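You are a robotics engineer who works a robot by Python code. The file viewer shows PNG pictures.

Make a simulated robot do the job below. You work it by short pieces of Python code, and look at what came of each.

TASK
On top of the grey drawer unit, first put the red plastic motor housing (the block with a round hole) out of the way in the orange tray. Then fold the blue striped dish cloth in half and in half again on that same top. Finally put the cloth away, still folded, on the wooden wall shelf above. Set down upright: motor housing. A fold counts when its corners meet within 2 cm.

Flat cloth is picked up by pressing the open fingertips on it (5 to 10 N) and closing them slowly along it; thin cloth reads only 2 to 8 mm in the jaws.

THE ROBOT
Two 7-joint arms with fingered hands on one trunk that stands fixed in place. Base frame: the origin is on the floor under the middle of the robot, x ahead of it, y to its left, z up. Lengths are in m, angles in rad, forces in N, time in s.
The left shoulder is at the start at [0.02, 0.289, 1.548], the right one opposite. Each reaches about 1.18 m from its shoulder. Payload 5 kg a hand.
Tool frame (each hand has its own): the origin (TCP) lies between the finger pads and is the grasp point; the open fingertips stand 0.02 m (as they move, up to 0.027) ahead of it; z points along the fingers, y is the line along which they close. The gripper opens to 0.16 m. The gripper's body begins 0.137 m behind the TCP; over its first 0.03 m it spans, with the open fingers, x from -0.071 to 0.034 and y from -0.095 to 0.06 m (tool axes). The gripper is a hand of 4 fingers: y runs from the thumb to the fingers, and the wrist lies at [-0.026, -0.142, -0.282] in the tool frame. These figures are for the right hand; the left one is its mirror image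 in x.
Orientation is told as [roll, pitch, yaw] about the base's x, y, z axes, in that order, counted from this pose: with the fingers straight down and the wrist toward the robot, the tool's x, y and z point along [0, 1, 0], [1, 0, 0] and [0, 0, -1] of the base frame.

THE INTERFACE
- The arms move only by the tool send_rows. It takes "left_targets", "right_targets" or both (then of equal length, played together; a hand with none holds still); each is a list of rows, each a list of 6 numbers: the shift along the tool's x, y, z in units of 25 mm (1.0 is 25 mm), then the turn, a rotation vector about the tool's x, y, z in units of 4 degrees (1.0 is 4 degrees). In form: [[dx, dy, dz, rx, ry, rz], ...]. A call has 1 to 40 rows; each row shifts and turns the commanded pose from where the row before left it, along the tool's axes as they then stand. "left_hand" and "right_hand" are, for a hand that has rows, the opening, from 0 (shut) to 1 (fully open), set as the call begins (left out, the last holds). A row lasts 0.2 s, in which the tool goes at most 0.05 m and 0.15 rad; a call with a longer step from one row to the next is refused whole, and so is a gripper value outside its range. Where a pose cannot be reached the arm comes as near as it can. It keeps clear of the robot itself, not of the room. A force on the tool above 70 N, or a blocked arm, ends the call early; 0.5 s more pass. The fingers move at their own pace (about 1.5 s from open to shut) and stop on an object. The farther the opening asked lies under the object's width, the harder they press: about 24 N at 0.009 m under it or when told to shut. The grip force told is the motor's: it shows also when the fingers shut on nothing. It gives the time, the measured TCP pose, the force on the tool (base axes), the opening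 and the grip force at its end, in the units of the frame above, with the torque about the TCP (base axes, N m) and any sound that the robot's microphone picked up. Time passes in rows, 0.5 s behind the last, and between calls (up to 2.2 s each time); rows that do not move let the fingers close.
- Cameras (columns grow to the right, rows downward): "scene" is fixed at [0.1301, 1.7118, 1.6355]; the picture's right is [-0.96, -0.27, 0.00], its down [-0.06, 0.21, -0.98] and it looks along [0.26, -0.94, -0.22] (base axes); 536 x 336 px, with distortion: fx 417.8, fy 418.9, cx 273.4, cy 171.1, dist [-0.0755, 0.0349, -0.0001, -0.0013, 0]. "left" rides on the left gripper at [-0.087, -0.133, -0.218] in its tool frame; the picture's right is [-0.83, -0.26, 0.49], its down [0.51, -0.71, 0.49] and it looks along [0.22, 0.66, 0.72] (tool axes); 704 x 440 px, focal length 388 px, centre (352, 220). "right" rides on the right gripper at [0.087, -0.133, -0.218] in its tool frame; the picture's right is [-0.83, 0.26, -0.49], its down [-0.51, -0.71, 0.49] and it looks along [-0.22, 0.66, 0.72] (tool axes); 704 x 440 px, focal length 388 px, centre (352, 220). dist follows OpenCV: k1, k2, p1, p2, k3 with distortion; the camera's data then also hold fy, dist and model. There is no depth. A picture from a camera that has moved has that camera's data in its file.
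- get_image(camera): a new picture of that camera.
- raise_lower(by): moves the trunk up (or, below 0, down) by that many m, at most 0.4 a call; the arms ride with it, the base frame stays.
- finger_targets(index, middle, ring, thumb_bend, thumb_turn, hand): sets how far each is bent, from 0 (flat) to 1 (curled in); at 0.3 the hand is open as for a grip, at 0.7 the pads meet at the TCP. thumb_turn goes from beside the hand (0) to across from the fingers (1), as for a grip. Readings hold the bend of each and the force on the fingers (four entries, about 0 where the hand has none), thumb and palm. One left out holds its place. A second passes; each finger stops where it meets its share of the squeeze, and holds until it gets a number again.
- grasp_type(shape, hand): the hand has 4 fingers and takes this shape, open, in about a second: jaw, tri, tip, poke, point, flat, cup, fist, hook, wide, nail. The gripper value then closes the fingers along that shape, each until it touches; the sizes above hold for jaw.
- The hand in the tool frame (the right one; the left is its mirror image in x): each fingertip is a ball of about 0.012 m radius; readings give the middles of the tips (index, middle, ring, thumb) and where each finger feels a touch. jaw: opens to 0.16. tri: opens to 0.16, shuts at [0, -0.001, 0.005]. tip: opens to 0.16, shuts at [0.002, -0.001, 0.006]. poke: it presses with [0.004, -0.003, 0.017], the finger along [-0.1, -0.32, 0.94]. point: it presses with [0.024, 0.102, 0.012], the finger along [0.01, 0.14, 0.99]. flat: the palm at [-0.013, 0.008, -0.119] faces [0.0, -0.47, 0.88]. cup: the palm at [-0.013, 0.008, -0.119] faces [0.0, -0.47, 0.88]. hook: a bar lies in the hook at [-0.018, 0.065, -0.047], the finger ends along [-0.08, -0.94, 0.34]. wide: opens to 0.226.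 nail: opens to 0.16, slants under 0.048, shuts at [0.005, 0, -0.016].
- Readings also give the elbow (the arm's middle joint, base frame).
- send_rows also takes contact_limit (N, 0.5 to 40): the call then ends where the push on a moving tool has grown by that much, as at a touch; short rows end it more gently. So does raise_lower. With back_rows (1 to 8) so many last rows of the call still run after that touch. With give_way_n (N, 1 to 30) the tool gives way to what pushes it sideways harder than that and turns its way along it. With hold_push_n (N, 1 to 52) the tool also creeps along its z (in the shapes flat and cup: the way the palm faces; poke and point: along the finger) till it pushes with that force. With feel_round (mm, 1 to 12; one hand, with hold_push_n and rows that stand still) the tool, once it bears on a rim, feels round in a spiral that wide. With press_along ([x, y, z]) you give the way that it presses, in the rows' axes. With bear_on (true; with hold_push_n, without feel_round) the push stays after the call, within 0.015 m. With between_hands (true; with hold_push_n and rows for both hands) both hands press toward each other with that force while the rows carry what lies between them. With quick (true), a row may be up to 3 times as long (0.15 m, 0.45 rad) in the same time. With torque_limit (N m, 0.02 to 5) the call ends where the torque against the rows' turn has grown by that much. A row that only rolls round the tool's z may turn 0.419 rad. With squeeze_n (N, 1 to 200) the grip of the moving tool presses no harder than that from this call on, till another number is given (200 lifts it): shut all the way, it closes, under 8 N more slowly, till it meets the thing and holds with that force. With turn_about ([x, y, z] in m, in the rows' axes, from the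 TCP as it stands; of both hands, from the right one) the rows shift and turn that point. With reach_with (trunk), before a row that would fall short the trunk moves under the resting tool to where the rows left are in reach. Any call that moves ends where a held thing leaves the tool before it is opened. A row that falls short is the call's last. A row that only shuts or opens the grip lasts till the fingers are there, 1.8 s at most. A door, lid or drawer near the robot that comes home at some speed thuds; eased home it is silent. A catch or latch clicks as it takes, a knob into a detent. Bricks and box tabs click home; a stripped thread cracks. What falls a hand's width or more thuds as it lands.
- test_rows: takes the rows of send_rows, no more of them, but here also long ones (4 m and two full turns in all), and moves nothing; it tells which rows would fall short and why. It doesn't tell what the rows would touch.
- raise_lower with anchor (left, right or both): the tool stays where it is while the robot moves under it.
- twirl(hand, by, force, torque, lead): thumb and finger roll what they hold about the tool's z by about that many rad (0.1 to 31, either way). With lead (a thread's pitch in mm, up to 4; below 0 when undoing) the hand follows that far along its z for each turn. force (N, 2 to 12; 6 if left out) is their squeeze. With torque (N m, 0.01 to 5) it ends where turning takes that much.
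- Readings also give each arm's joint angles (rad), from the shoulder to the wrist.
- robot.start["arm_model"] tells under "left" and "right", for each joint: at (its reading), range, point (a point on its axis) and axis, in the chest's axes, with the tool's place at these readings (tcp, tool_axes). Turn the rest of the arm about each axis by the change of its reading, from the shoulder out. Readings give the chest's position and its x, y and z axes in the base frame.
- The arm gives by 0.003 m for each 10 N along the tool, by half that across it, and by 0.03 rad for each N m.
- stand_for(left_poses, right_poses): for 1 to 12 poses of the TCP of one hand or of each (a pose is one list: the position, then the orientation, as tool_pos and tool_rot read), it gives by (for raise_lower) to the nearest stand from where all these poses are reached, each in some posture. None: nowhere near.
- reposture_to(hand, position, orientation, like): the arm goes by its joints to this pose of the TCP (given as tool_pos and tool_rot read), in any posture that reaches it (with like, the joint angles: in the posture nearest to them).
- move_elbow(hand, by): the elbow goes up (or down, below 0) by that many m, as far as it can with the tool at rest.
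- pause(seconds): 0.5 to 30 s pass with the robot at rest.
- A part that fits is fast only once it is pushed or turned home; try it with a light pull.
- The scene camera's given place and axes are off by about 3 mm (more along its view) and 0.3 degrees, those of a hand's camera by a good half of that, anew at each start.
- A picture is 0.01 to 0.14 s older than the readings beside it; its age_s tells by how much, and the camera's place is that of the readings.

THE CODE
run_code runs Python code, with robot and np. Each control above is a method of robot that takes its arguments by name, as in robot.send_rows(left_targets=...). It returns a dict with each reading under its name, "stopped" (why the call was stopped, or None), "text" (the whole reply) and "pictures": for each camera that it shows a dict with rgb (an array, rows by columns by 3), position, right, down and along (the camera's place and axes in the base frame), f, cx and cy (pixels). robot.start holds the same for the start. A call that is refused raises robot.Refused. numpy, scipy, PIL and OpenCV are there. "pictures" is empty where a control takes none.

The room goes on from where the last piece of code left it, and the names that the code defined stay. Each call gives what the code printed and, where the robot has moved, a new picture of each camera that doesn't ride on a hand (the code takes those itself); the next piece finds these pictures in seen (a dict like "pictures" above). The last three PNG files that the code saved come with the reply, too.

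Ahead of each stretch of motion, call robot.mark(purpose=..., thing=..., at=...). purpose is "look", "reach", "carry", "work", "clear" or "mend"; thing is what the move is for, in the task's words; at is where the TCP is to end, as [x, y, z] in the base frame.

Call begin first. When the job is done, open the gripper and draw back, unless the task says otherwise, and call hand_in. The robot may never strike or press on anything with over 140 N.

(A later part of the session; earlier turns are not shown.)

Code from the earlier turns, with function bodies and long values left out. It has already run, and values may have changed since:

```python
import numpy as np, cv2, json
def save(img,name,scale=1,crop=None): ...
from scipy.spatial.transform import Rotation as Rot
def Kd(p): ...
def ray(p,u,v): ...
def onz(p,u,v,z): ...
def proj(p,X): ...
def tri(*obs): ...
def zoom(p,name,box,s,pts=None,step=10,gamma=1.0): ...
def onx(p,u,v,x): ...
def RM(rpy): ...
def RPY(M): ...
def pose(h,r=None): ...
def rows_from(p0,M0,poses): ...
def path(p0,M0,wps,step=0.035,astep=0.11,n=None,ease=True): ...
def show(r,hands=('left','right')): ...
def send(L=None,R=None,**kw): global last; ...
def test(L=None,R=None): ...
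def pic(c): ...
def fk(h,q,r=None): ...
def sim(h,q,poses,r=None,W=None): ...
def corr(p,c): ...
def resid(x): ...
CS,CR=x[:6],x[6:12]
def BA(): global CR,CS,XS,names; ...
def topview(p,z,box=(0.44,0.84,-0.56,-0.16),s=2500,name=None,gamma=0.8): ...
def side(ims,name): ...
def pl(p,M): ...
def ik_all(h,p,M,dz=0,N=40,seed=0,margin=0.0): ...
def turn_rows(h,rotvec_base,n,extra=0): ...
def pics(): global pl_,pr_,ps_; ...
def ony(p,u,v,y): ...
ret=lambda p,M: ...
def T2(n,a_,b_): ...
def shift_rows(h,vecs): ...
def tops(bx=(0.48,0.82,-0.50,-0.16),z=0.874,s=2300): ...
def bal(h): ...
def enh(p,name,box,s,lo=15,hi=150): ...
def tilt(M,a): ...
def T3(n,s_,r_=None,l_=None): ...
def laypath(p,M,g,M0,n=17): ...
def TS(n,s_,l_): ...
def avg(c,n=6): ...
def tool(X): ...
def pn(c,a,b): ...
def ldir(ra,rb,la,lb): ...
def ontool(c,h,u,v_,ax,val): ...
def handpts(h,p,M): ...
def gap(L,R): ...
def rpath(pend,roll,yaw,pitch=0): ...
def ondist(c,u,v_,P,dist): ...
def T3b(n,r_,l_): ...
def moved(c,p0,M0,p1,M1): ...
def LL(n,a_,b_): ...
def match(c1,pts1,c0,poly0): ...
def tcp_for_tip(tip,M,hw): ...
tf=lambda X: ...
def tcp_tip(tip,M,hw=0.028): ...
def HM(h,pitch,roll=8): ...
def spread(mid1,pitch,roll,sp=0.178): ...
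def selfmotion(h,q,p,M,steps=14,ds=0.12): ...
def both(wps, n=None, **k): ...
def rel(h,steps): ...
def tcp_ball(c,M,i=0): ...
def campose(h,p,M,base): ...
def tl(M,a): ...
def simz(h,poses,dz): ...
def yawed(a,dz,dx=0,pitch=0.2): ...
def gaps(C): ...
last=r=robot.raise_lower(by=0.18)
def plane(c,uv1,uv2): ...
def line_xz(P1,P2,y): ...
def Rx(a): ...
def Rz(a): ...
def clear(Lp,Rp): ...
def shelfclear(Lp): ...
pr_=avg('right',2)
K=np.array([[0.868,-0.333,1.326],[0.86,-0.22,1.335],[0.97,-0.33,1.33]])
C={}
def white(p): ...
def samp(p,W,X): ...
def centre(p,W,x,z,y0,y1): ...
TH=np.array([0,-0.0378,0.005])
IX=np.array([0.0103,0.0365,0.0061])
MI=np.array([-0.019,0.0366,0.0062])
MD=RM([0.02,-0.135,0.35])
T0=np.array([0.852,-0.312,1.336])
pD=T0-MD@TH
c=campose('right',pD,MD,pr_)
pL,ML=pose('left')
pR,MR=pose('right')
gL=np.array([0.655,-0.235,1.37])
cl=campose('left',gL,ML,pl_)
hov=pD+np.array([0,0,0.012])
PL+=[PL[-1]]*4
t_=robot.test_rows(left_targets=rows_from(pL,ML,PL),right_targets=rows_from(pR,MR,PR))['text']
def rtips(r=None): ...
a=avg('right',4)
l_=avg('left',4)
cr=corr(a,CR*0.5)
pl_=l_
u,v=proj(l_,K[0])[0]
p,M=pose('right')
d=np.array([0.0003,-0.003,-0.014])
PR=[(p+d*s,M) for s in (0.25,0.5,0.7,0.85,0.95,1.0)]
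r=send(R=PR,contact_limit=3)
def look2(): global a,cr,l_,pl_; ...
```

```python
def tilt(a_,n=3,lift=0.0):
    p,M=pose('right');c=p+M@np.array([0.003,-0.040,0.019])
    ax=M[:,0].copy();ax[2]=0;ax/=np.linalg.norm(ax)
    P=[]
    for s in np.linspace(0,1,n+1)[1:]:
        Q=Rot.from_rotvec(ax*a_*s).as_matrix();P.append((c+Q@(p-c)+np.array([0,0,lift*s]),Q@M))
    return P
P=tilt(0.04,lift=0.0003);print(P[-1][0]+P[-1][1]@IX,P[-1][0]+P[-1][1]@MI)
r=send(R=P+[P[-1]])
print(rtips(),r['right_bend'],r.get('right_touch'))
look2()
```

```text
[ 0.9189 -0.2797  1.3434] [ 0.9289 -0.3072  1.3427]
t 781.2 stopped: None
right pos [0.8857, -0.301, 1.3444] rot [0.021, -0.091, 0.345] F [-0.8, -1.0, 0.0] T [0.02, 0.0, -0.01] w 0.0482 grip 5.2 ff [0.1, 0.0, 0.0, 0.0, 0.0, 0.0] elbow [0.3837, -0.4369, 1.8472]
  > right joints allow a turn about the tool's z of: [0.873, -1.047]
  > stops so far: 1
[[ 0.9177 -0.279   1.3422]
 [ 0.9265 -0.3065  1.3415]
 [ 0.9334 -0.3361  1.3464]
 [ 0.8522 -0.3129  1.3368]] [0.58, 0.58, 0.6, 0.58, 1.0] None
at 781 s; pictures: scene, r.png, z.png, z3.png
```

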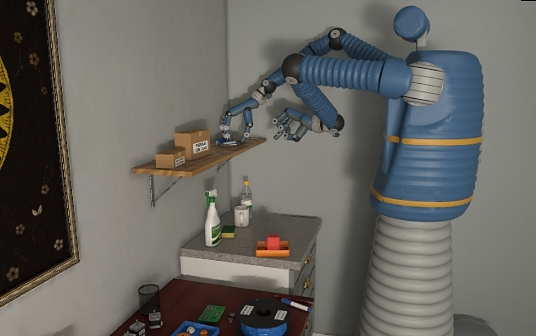

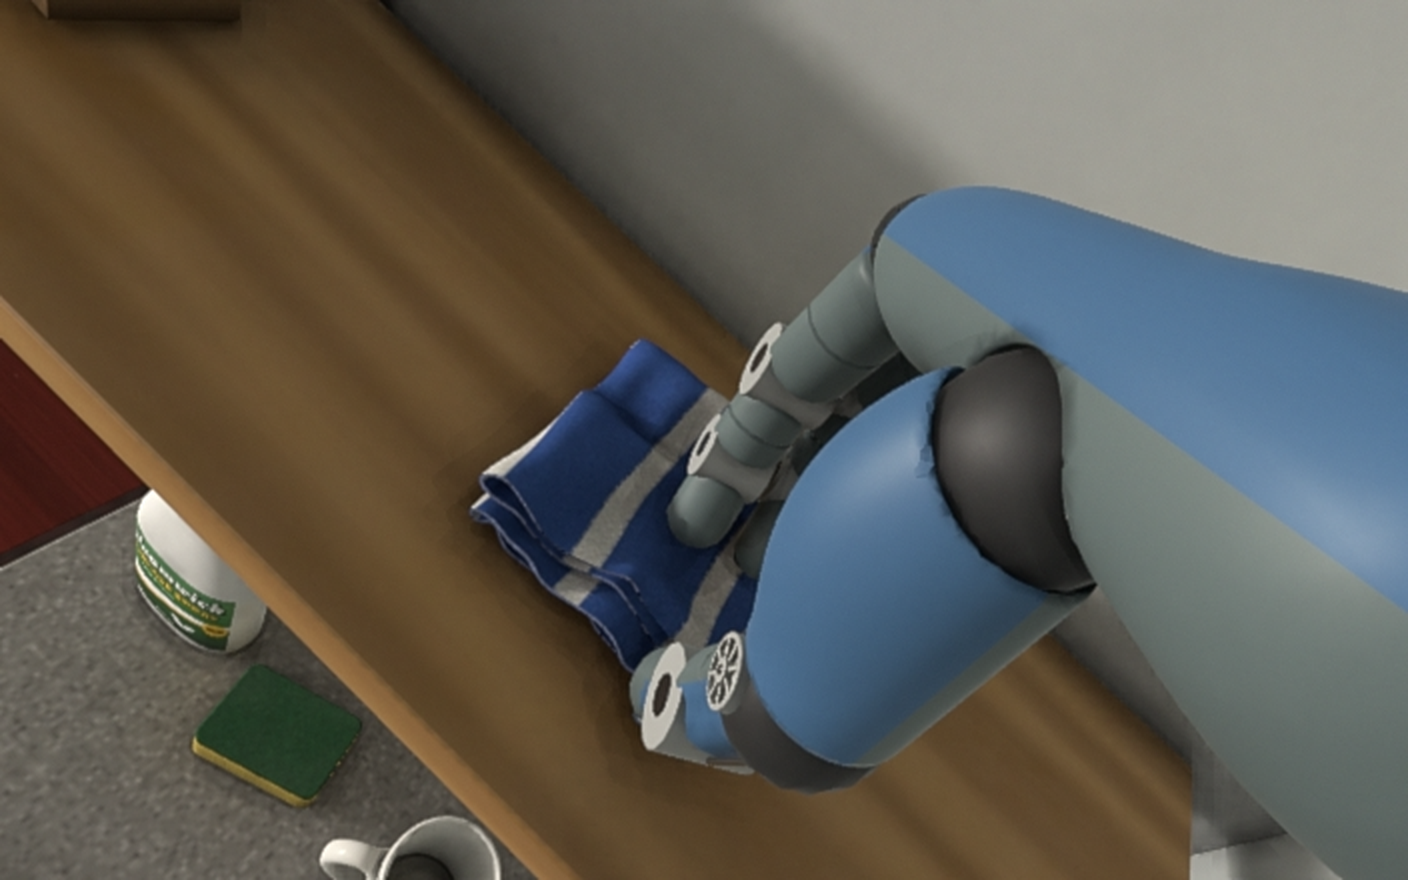

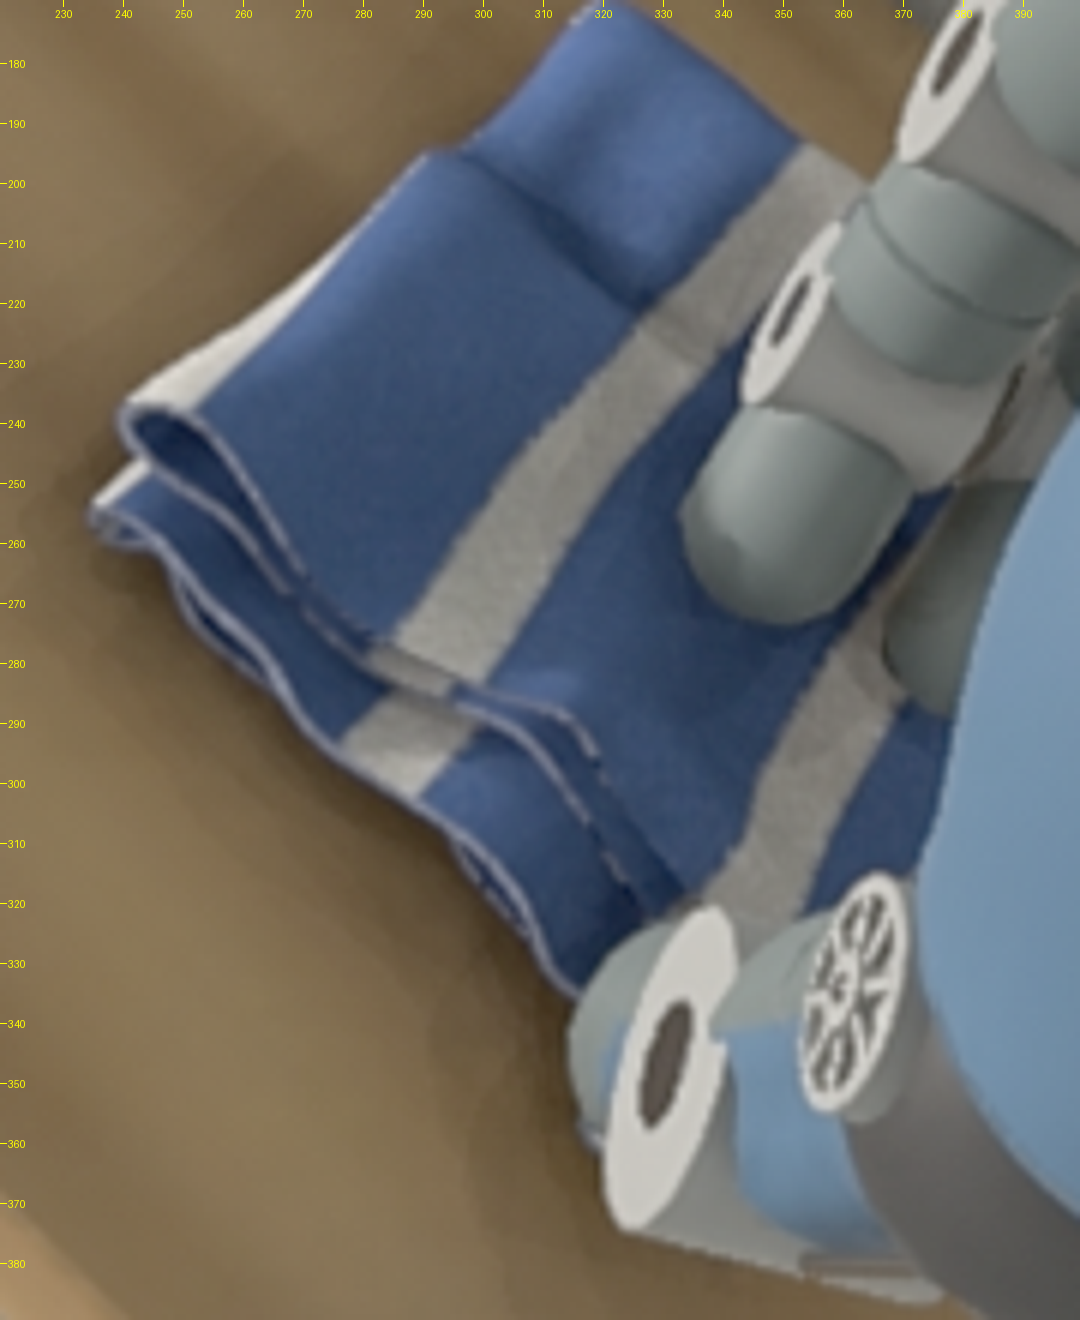

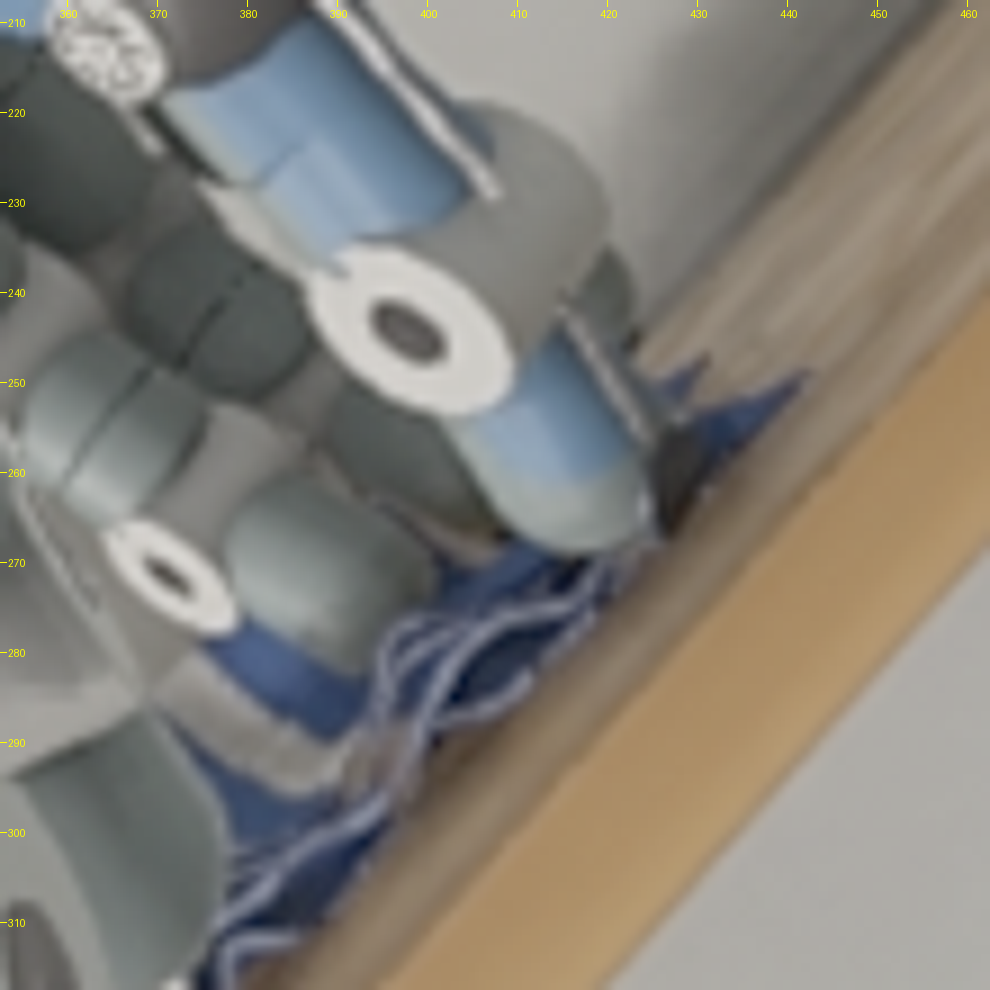

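```python
p,M=pose('right')
d=np.array([0,0,-0.0013])
r=send(R=[(p+d*0.6,M),(p+d,M),(p+d,M)])
print(rtips(),r['right_bend'],r.get('right_touch'))
look2()
```

```text
t 782.6 stopped: None
right pos [0.8865, -0.3014, 1.345] rot [0.021, -0.091, 0.345] F [-0.1, -0.2, 3.0] T [0.02, 0.11, 0.04] w 0.0439 grip 0.5 ff [0.0, 0.0, 0.0, 0.0, 2.5, 0.1] elbow [0.385, -0.4399, 1.8467]
  > right joints allow a turn about the tool's z of: [0.873, -1.047]
  > stops so far: 1
[[ 0.9152 -0.2803  1.343 ]
 [ 0.9243 -0.3077  1.342 ]
 [ 0.931  -0.337   1.3472]
 [ 0.8553 -0.313   1.3375]] [0.59, 0.6, 0.62, 0.59, 1.0] [None, None, None, [0.0072, -0.0397, 0.0209]]
at 783 s; pictures: scene, r.png, z.png, z3.png
```

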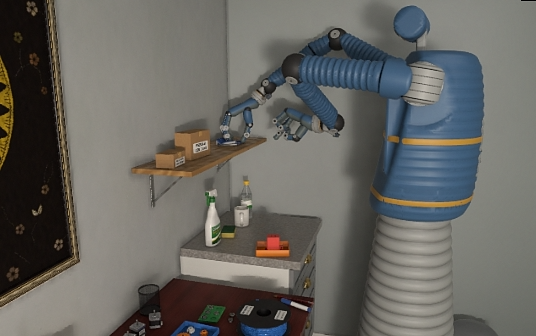

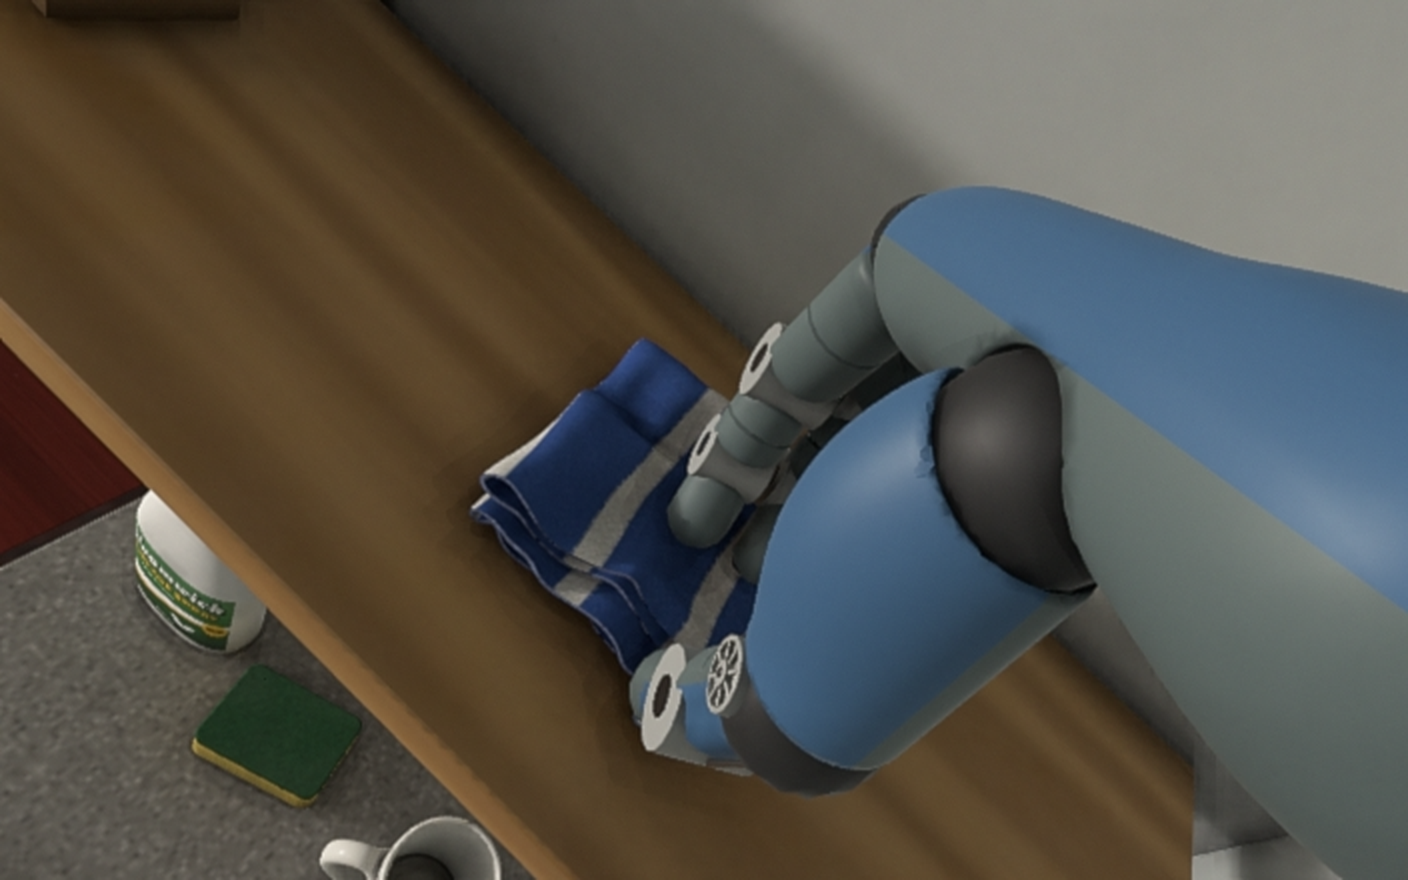

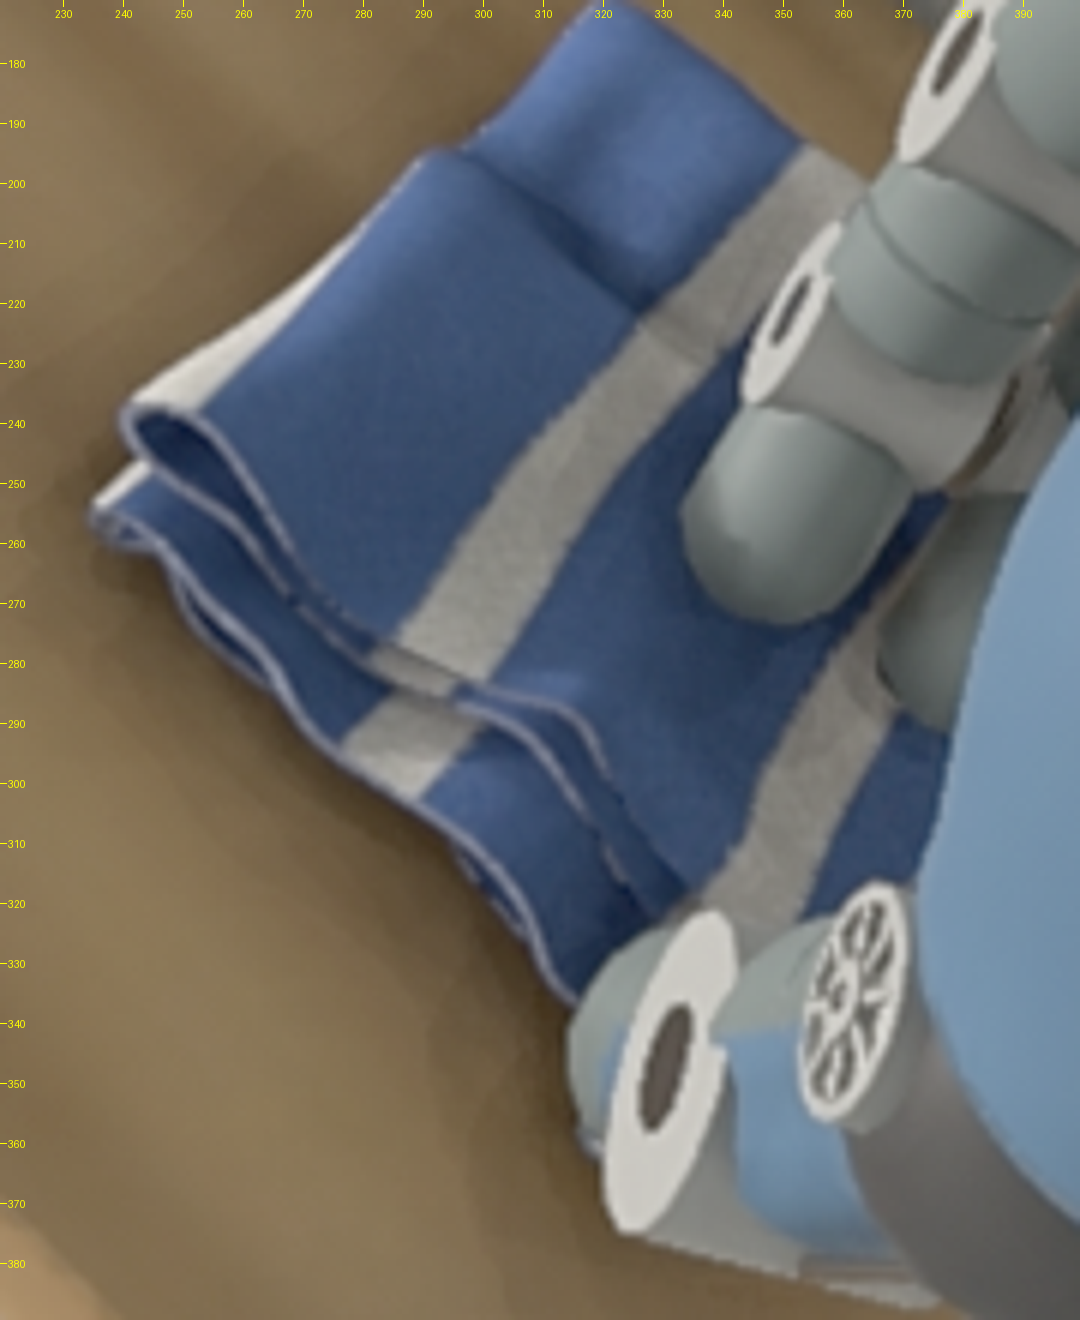

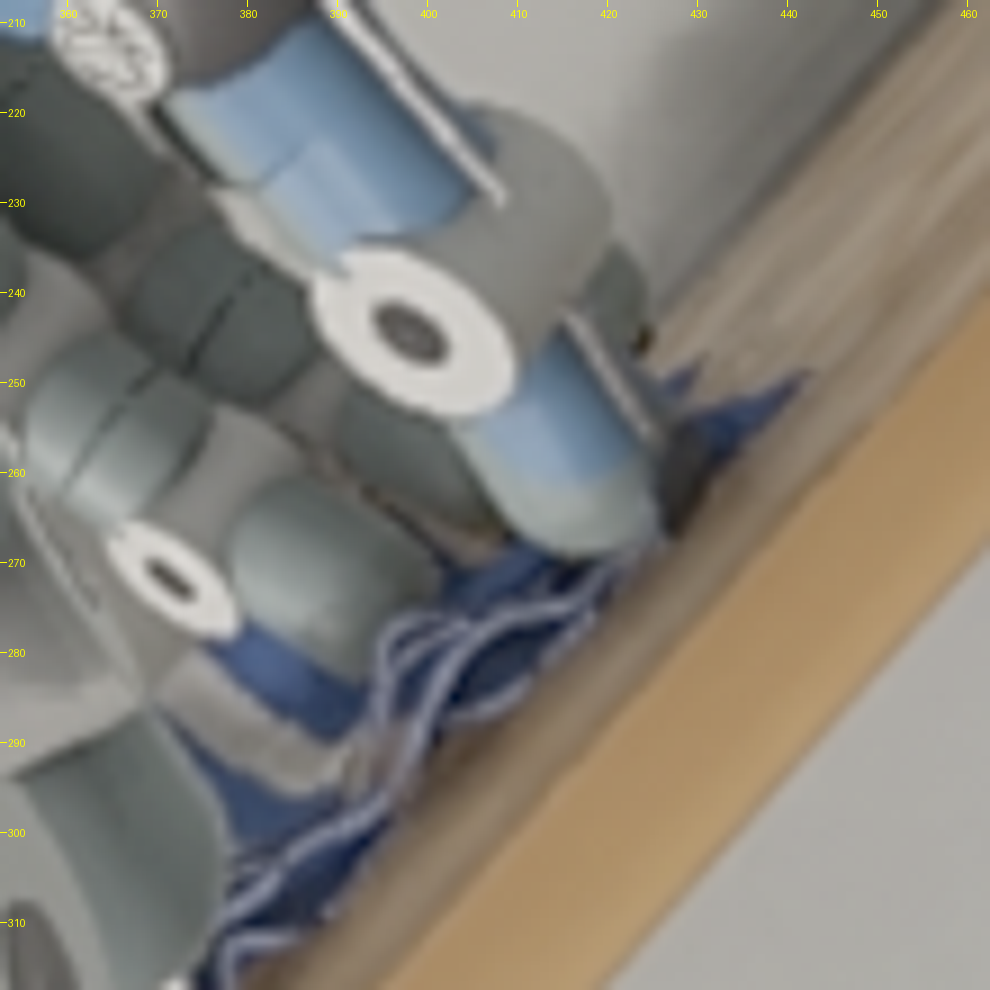

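```python
P=tilt(0.033,n=2,lift=0.0)
r=send(R=P+[P[-1]])
print(rtips(),r['right_bend'],r.get('right_touch'))
look2()
```

```text
t 783.8 stopped: None
right pos [0.8881, -0.2998, 1.3428] rot [0.022, -0.059, 0.348] F [-0.6, 0.3, 2.5] T [0.02, 0.08, -0.03] w 0.0443 grip 0.6 ff [0.0, 0.0, 0.0, 0.0, 2.6, 0.0] elbow [0.3891, -0.4271, 1.8445]
  > right joints allow a turn about the tool's z of: [2.094, -0.873]
  > stops so far: 1
[[ 0.9167 -0.2787  1.3397]
 [ 0.9258 -0.306   1.3387]
 [ 0.9328 -0.3353  1.344 ]
 [ 0.8556 -0.3103  1.3361]] [0.59, 0.6, 0.62, 0.59, 1.0] [None, None, None, [0.0076, -0.039, 0.0213]]
at 784 s; pictures: scene, r.png, z.png, z3.png
```

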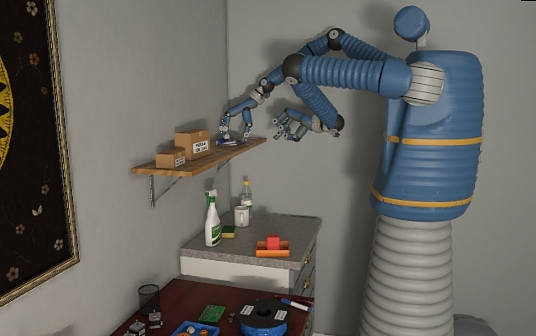

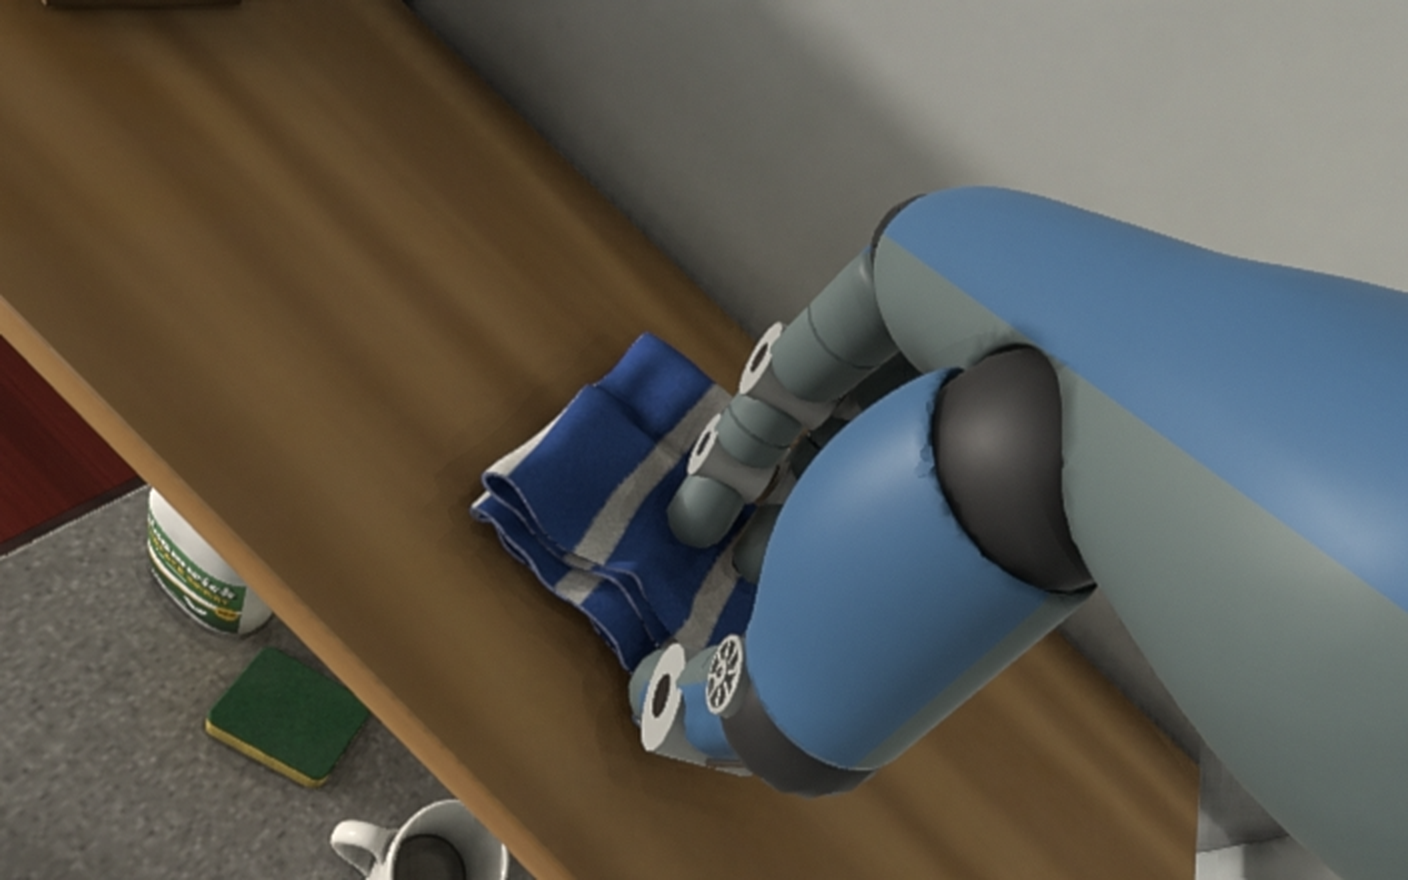

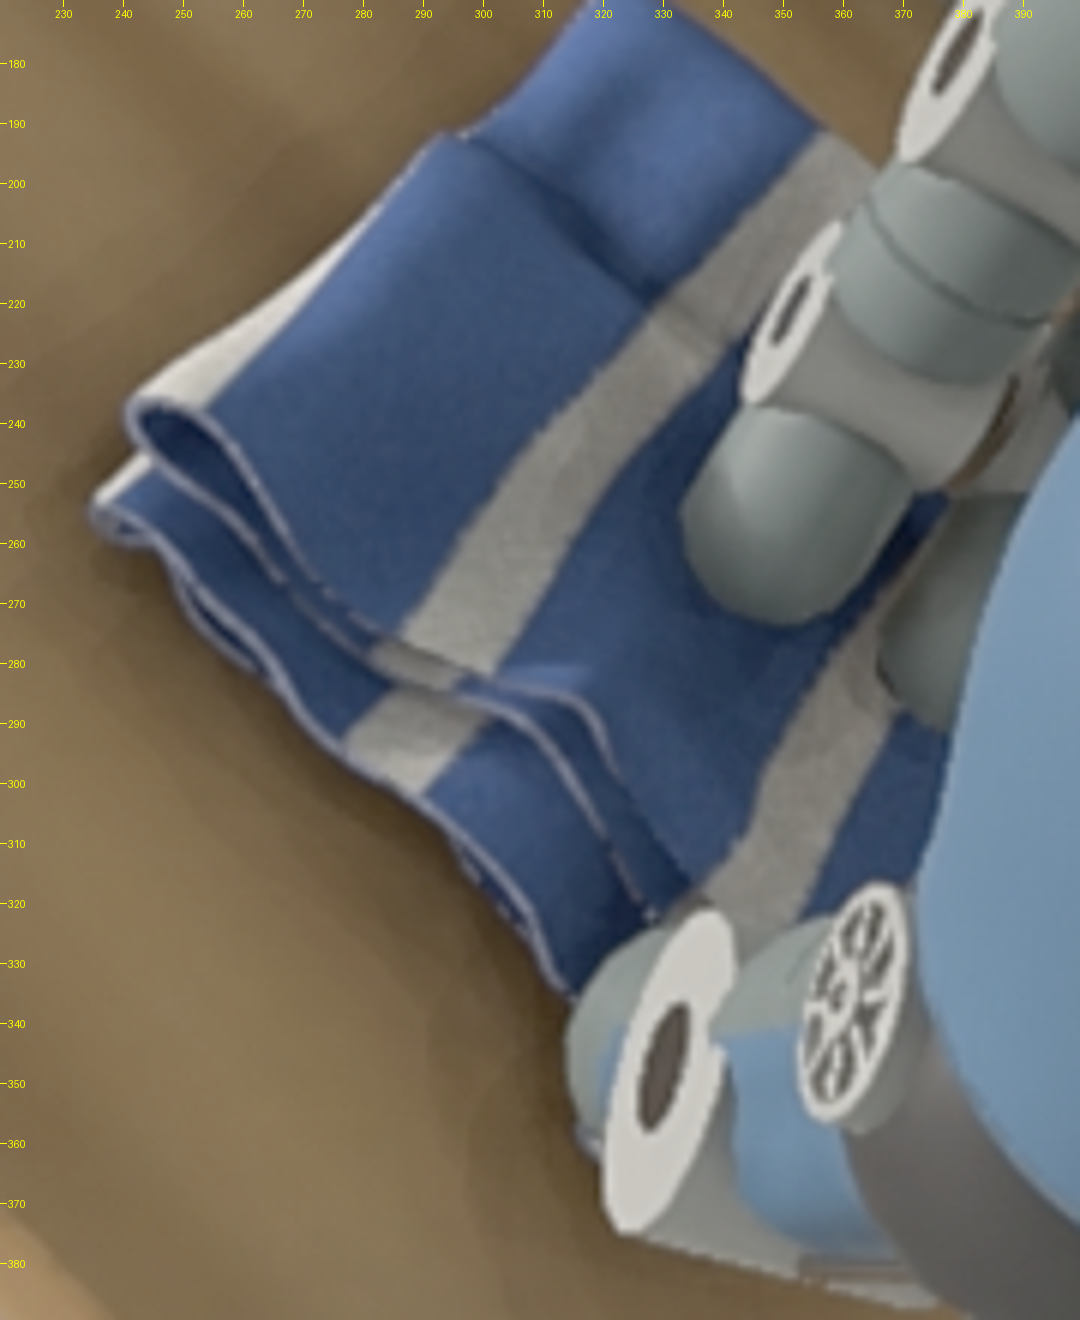

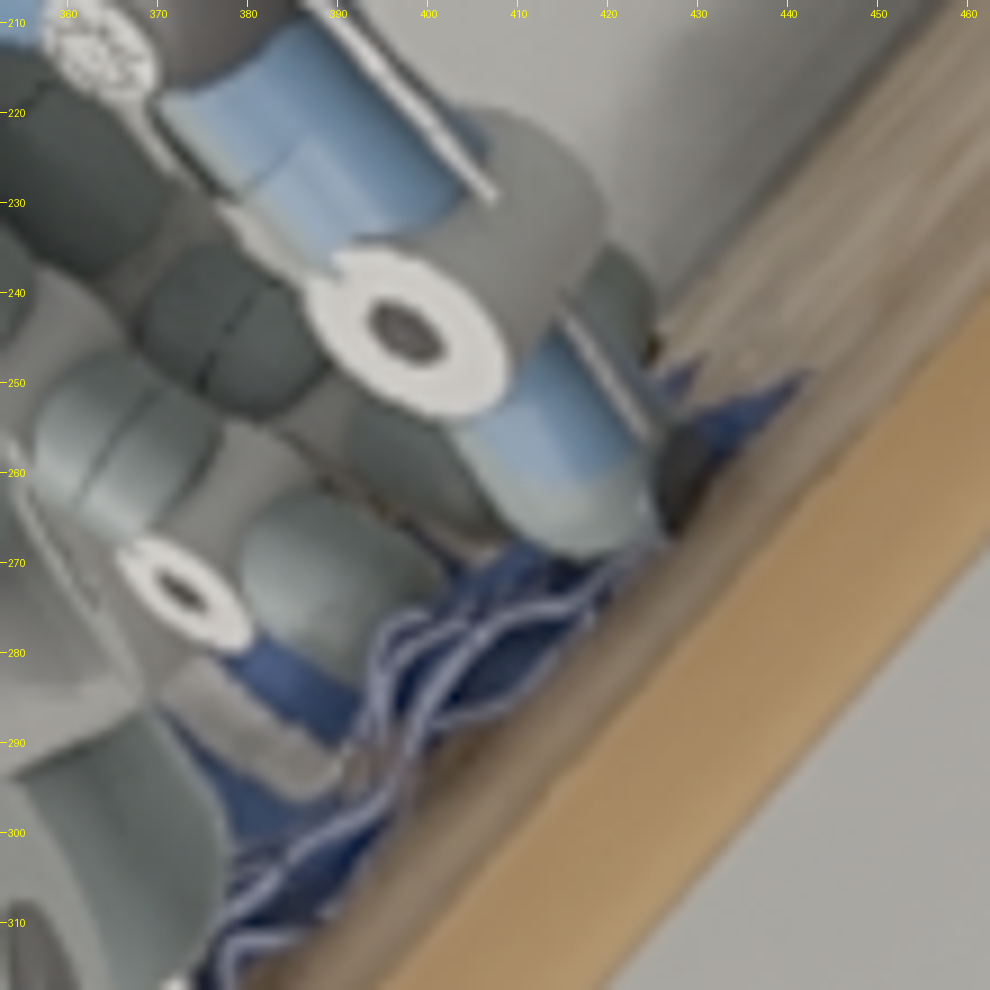

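```python
A0=cr
r=robot.finger_targets(index=0.625,middle=0.635,hand='right');last=r;show(r,['right'])
print(rtips(),r['right_bend'],r.get('right_touch'))
look2()
```

```text
t 784.6 stopped: None
right pos [0.8883, -0.2996, 1.3428] rot [0.022, -0.059, 0.346] F [-0.2, 0.1, 2.6] T [-0.01, 0.1, 0.03] w 0.048 grip 1.3 ff [0.0, 0.1, 0.1, 0.1, 2.8, 0.0] elbow [0.3878, -0.4284, 1.8471]
  > stops so far: 1
[[ 0.9108 -0.2817  1.3383]
 [ 0.9201 -0.3077  1.3377]
 [ 0.9329 -0.3352  1.344 ]
 [ 0.8558 -0.3101  1.3361]] [0.62, 0.63, 0.62, 0.59, 1.0] [None, None, None, [0.0066, -0.04, 0.0211]]
at 785 s; pictures: scene, r.png, z.png, z3.png
```

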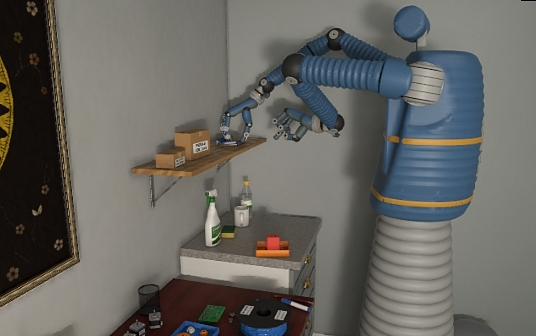

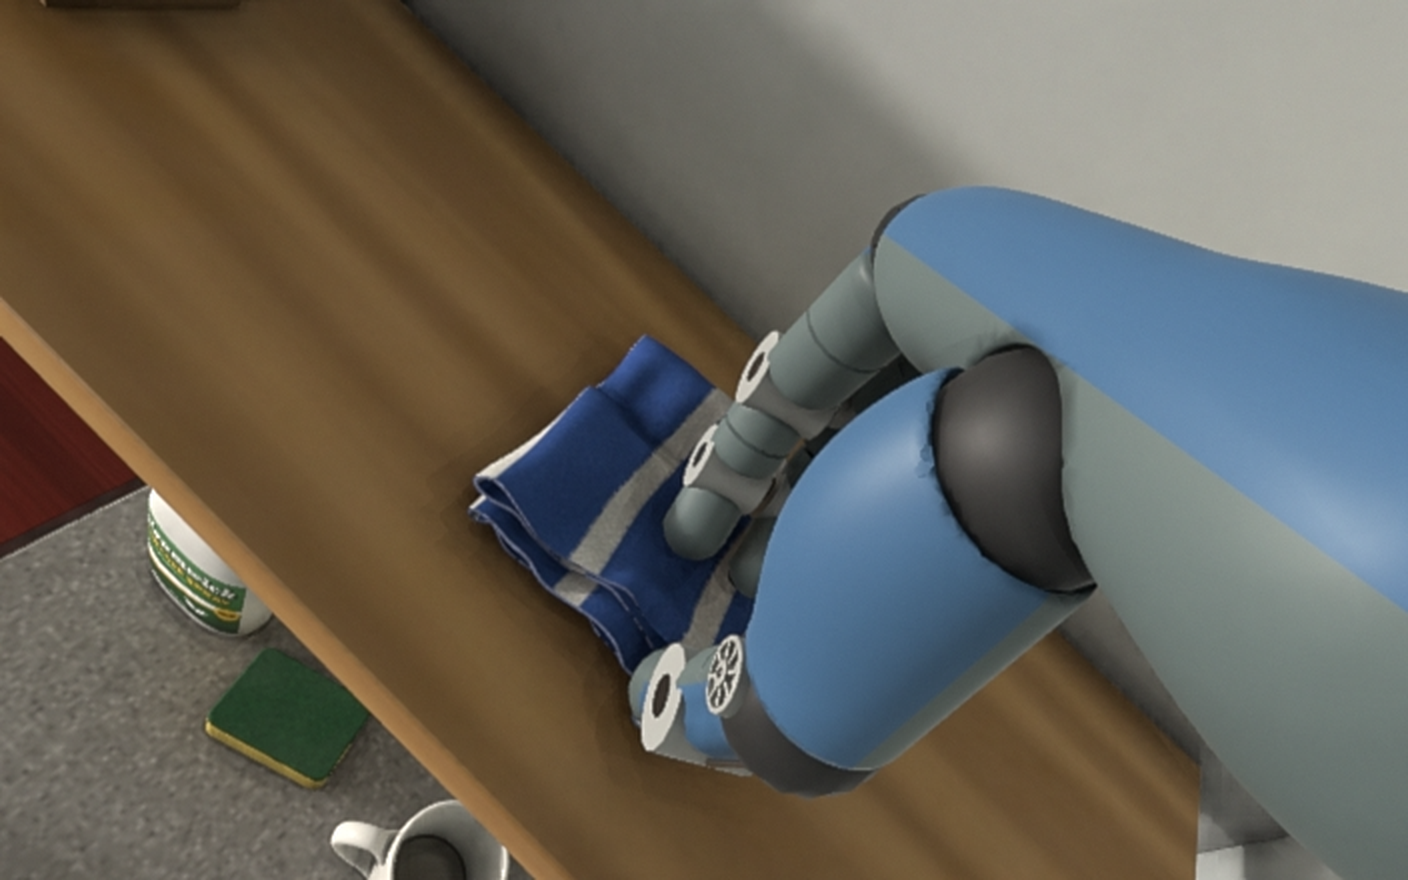

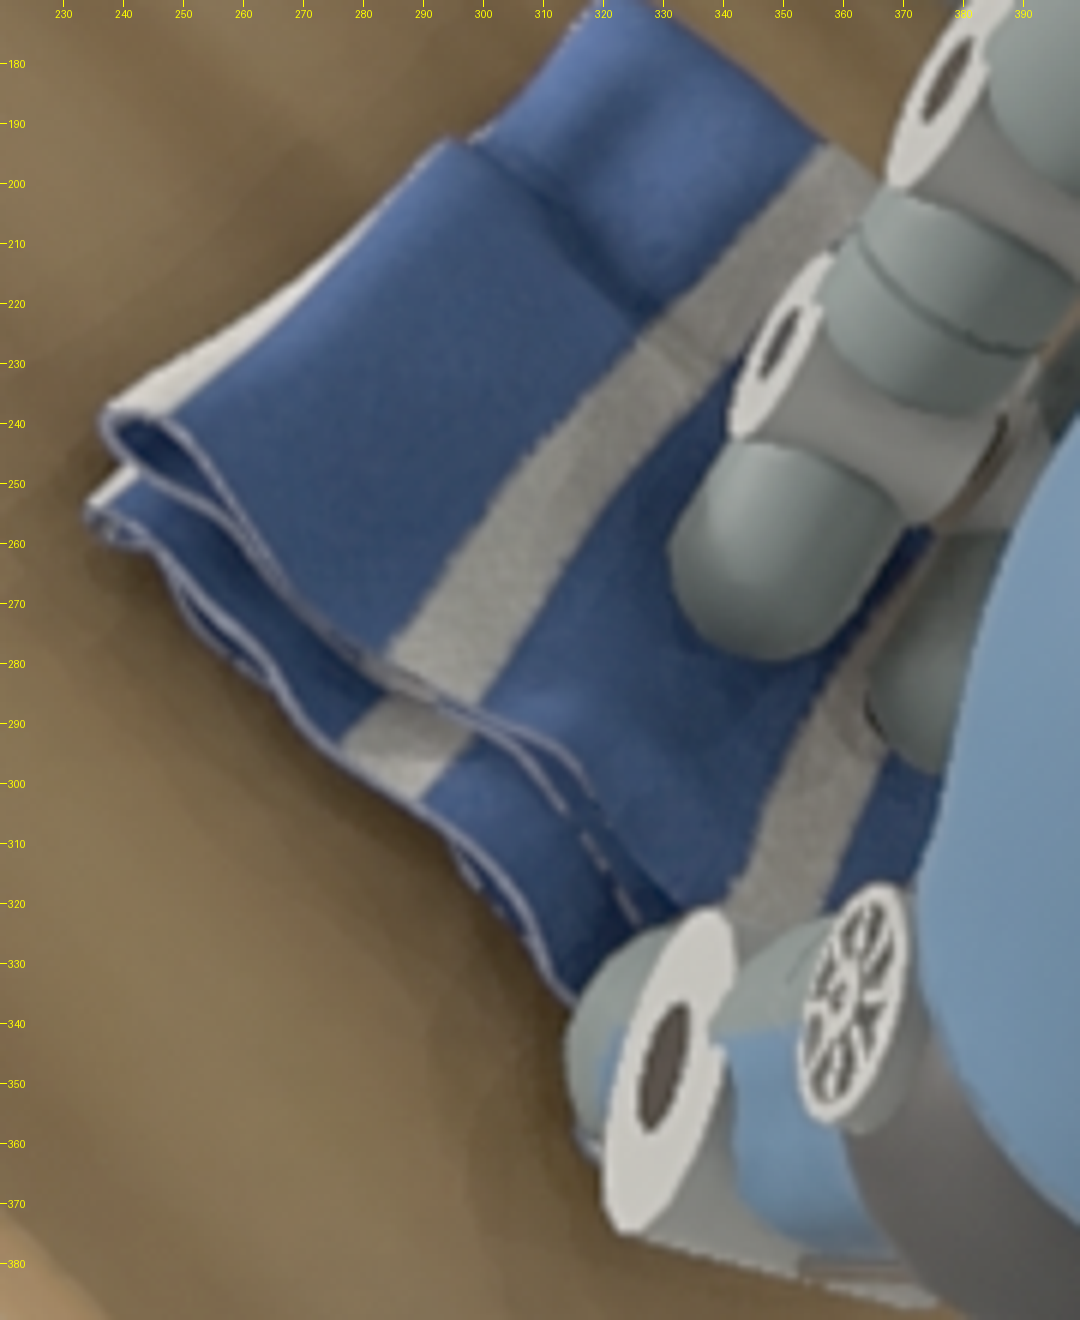

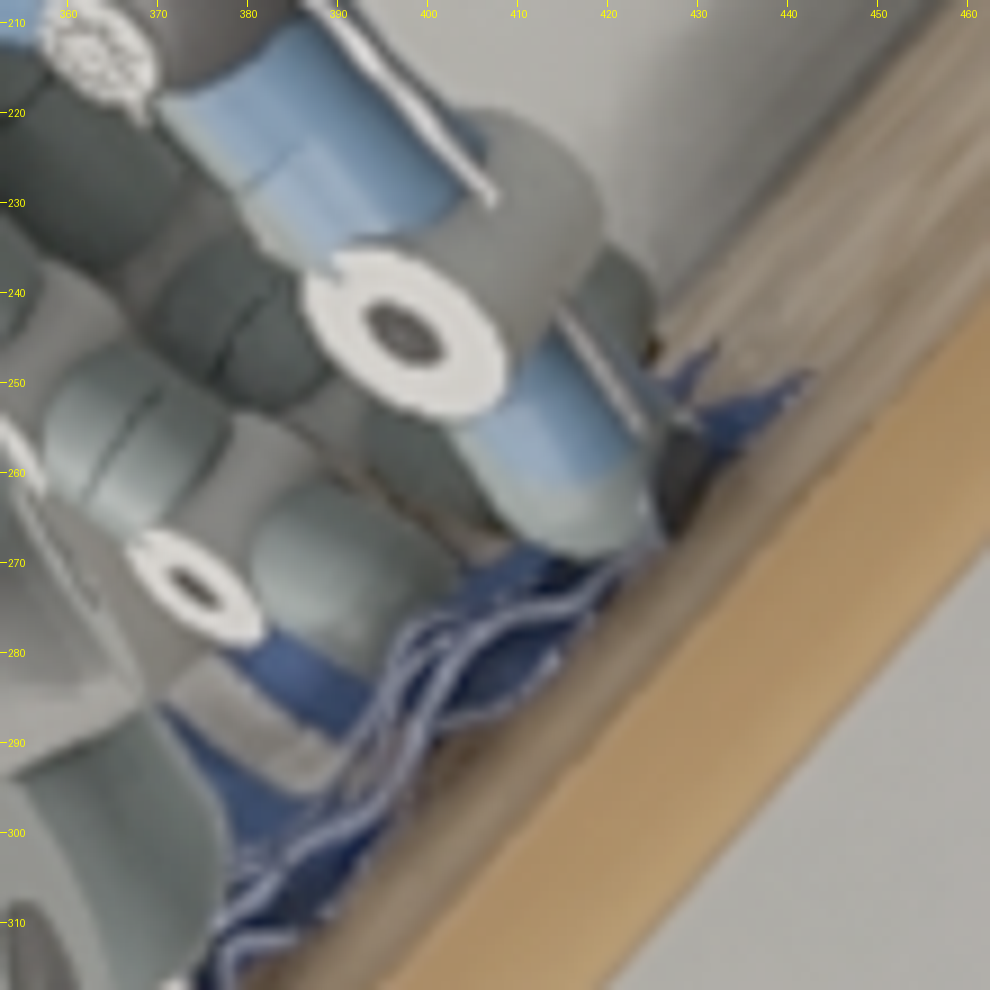

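```python
A1=cr
r=robot.finger_targets(index=0.66,middle=0.67,hand='right');last=r;show(r,['right'])
print(rtips(),r['right_bend'],r.get('right_touch'))
look2()
```

```text
t 785.5 stopped: None
right pos [0.8884, -0.2995, 1.3428] rot [0.022, -0.059, 0.348] F [0.1, -0.2, 3.2] T [-0.04, 0.05, 0.0] w 0.0406 grip 1.5 ff [0.0, 0.0, 0.0, 0.0, 2.5, 0.0] elbow [0.3878, -0.4284, 1.8471]
  > stops so far: 1
[[ 0.9055 -0.2823  1.3384]
 [ 0.9117 -0.3106  1.3373]
 [ 0.9331 -0.335   1.344 ]
 [ 0.8559 -0.31    1.3361]] [0.66, 0.67, 0.62, 0.59, 1.0] [None, None, None, [0.0074, -0.0392, 0.0212]]
at 786 s; pictures: scene, r.png, z.png, z3.png
```

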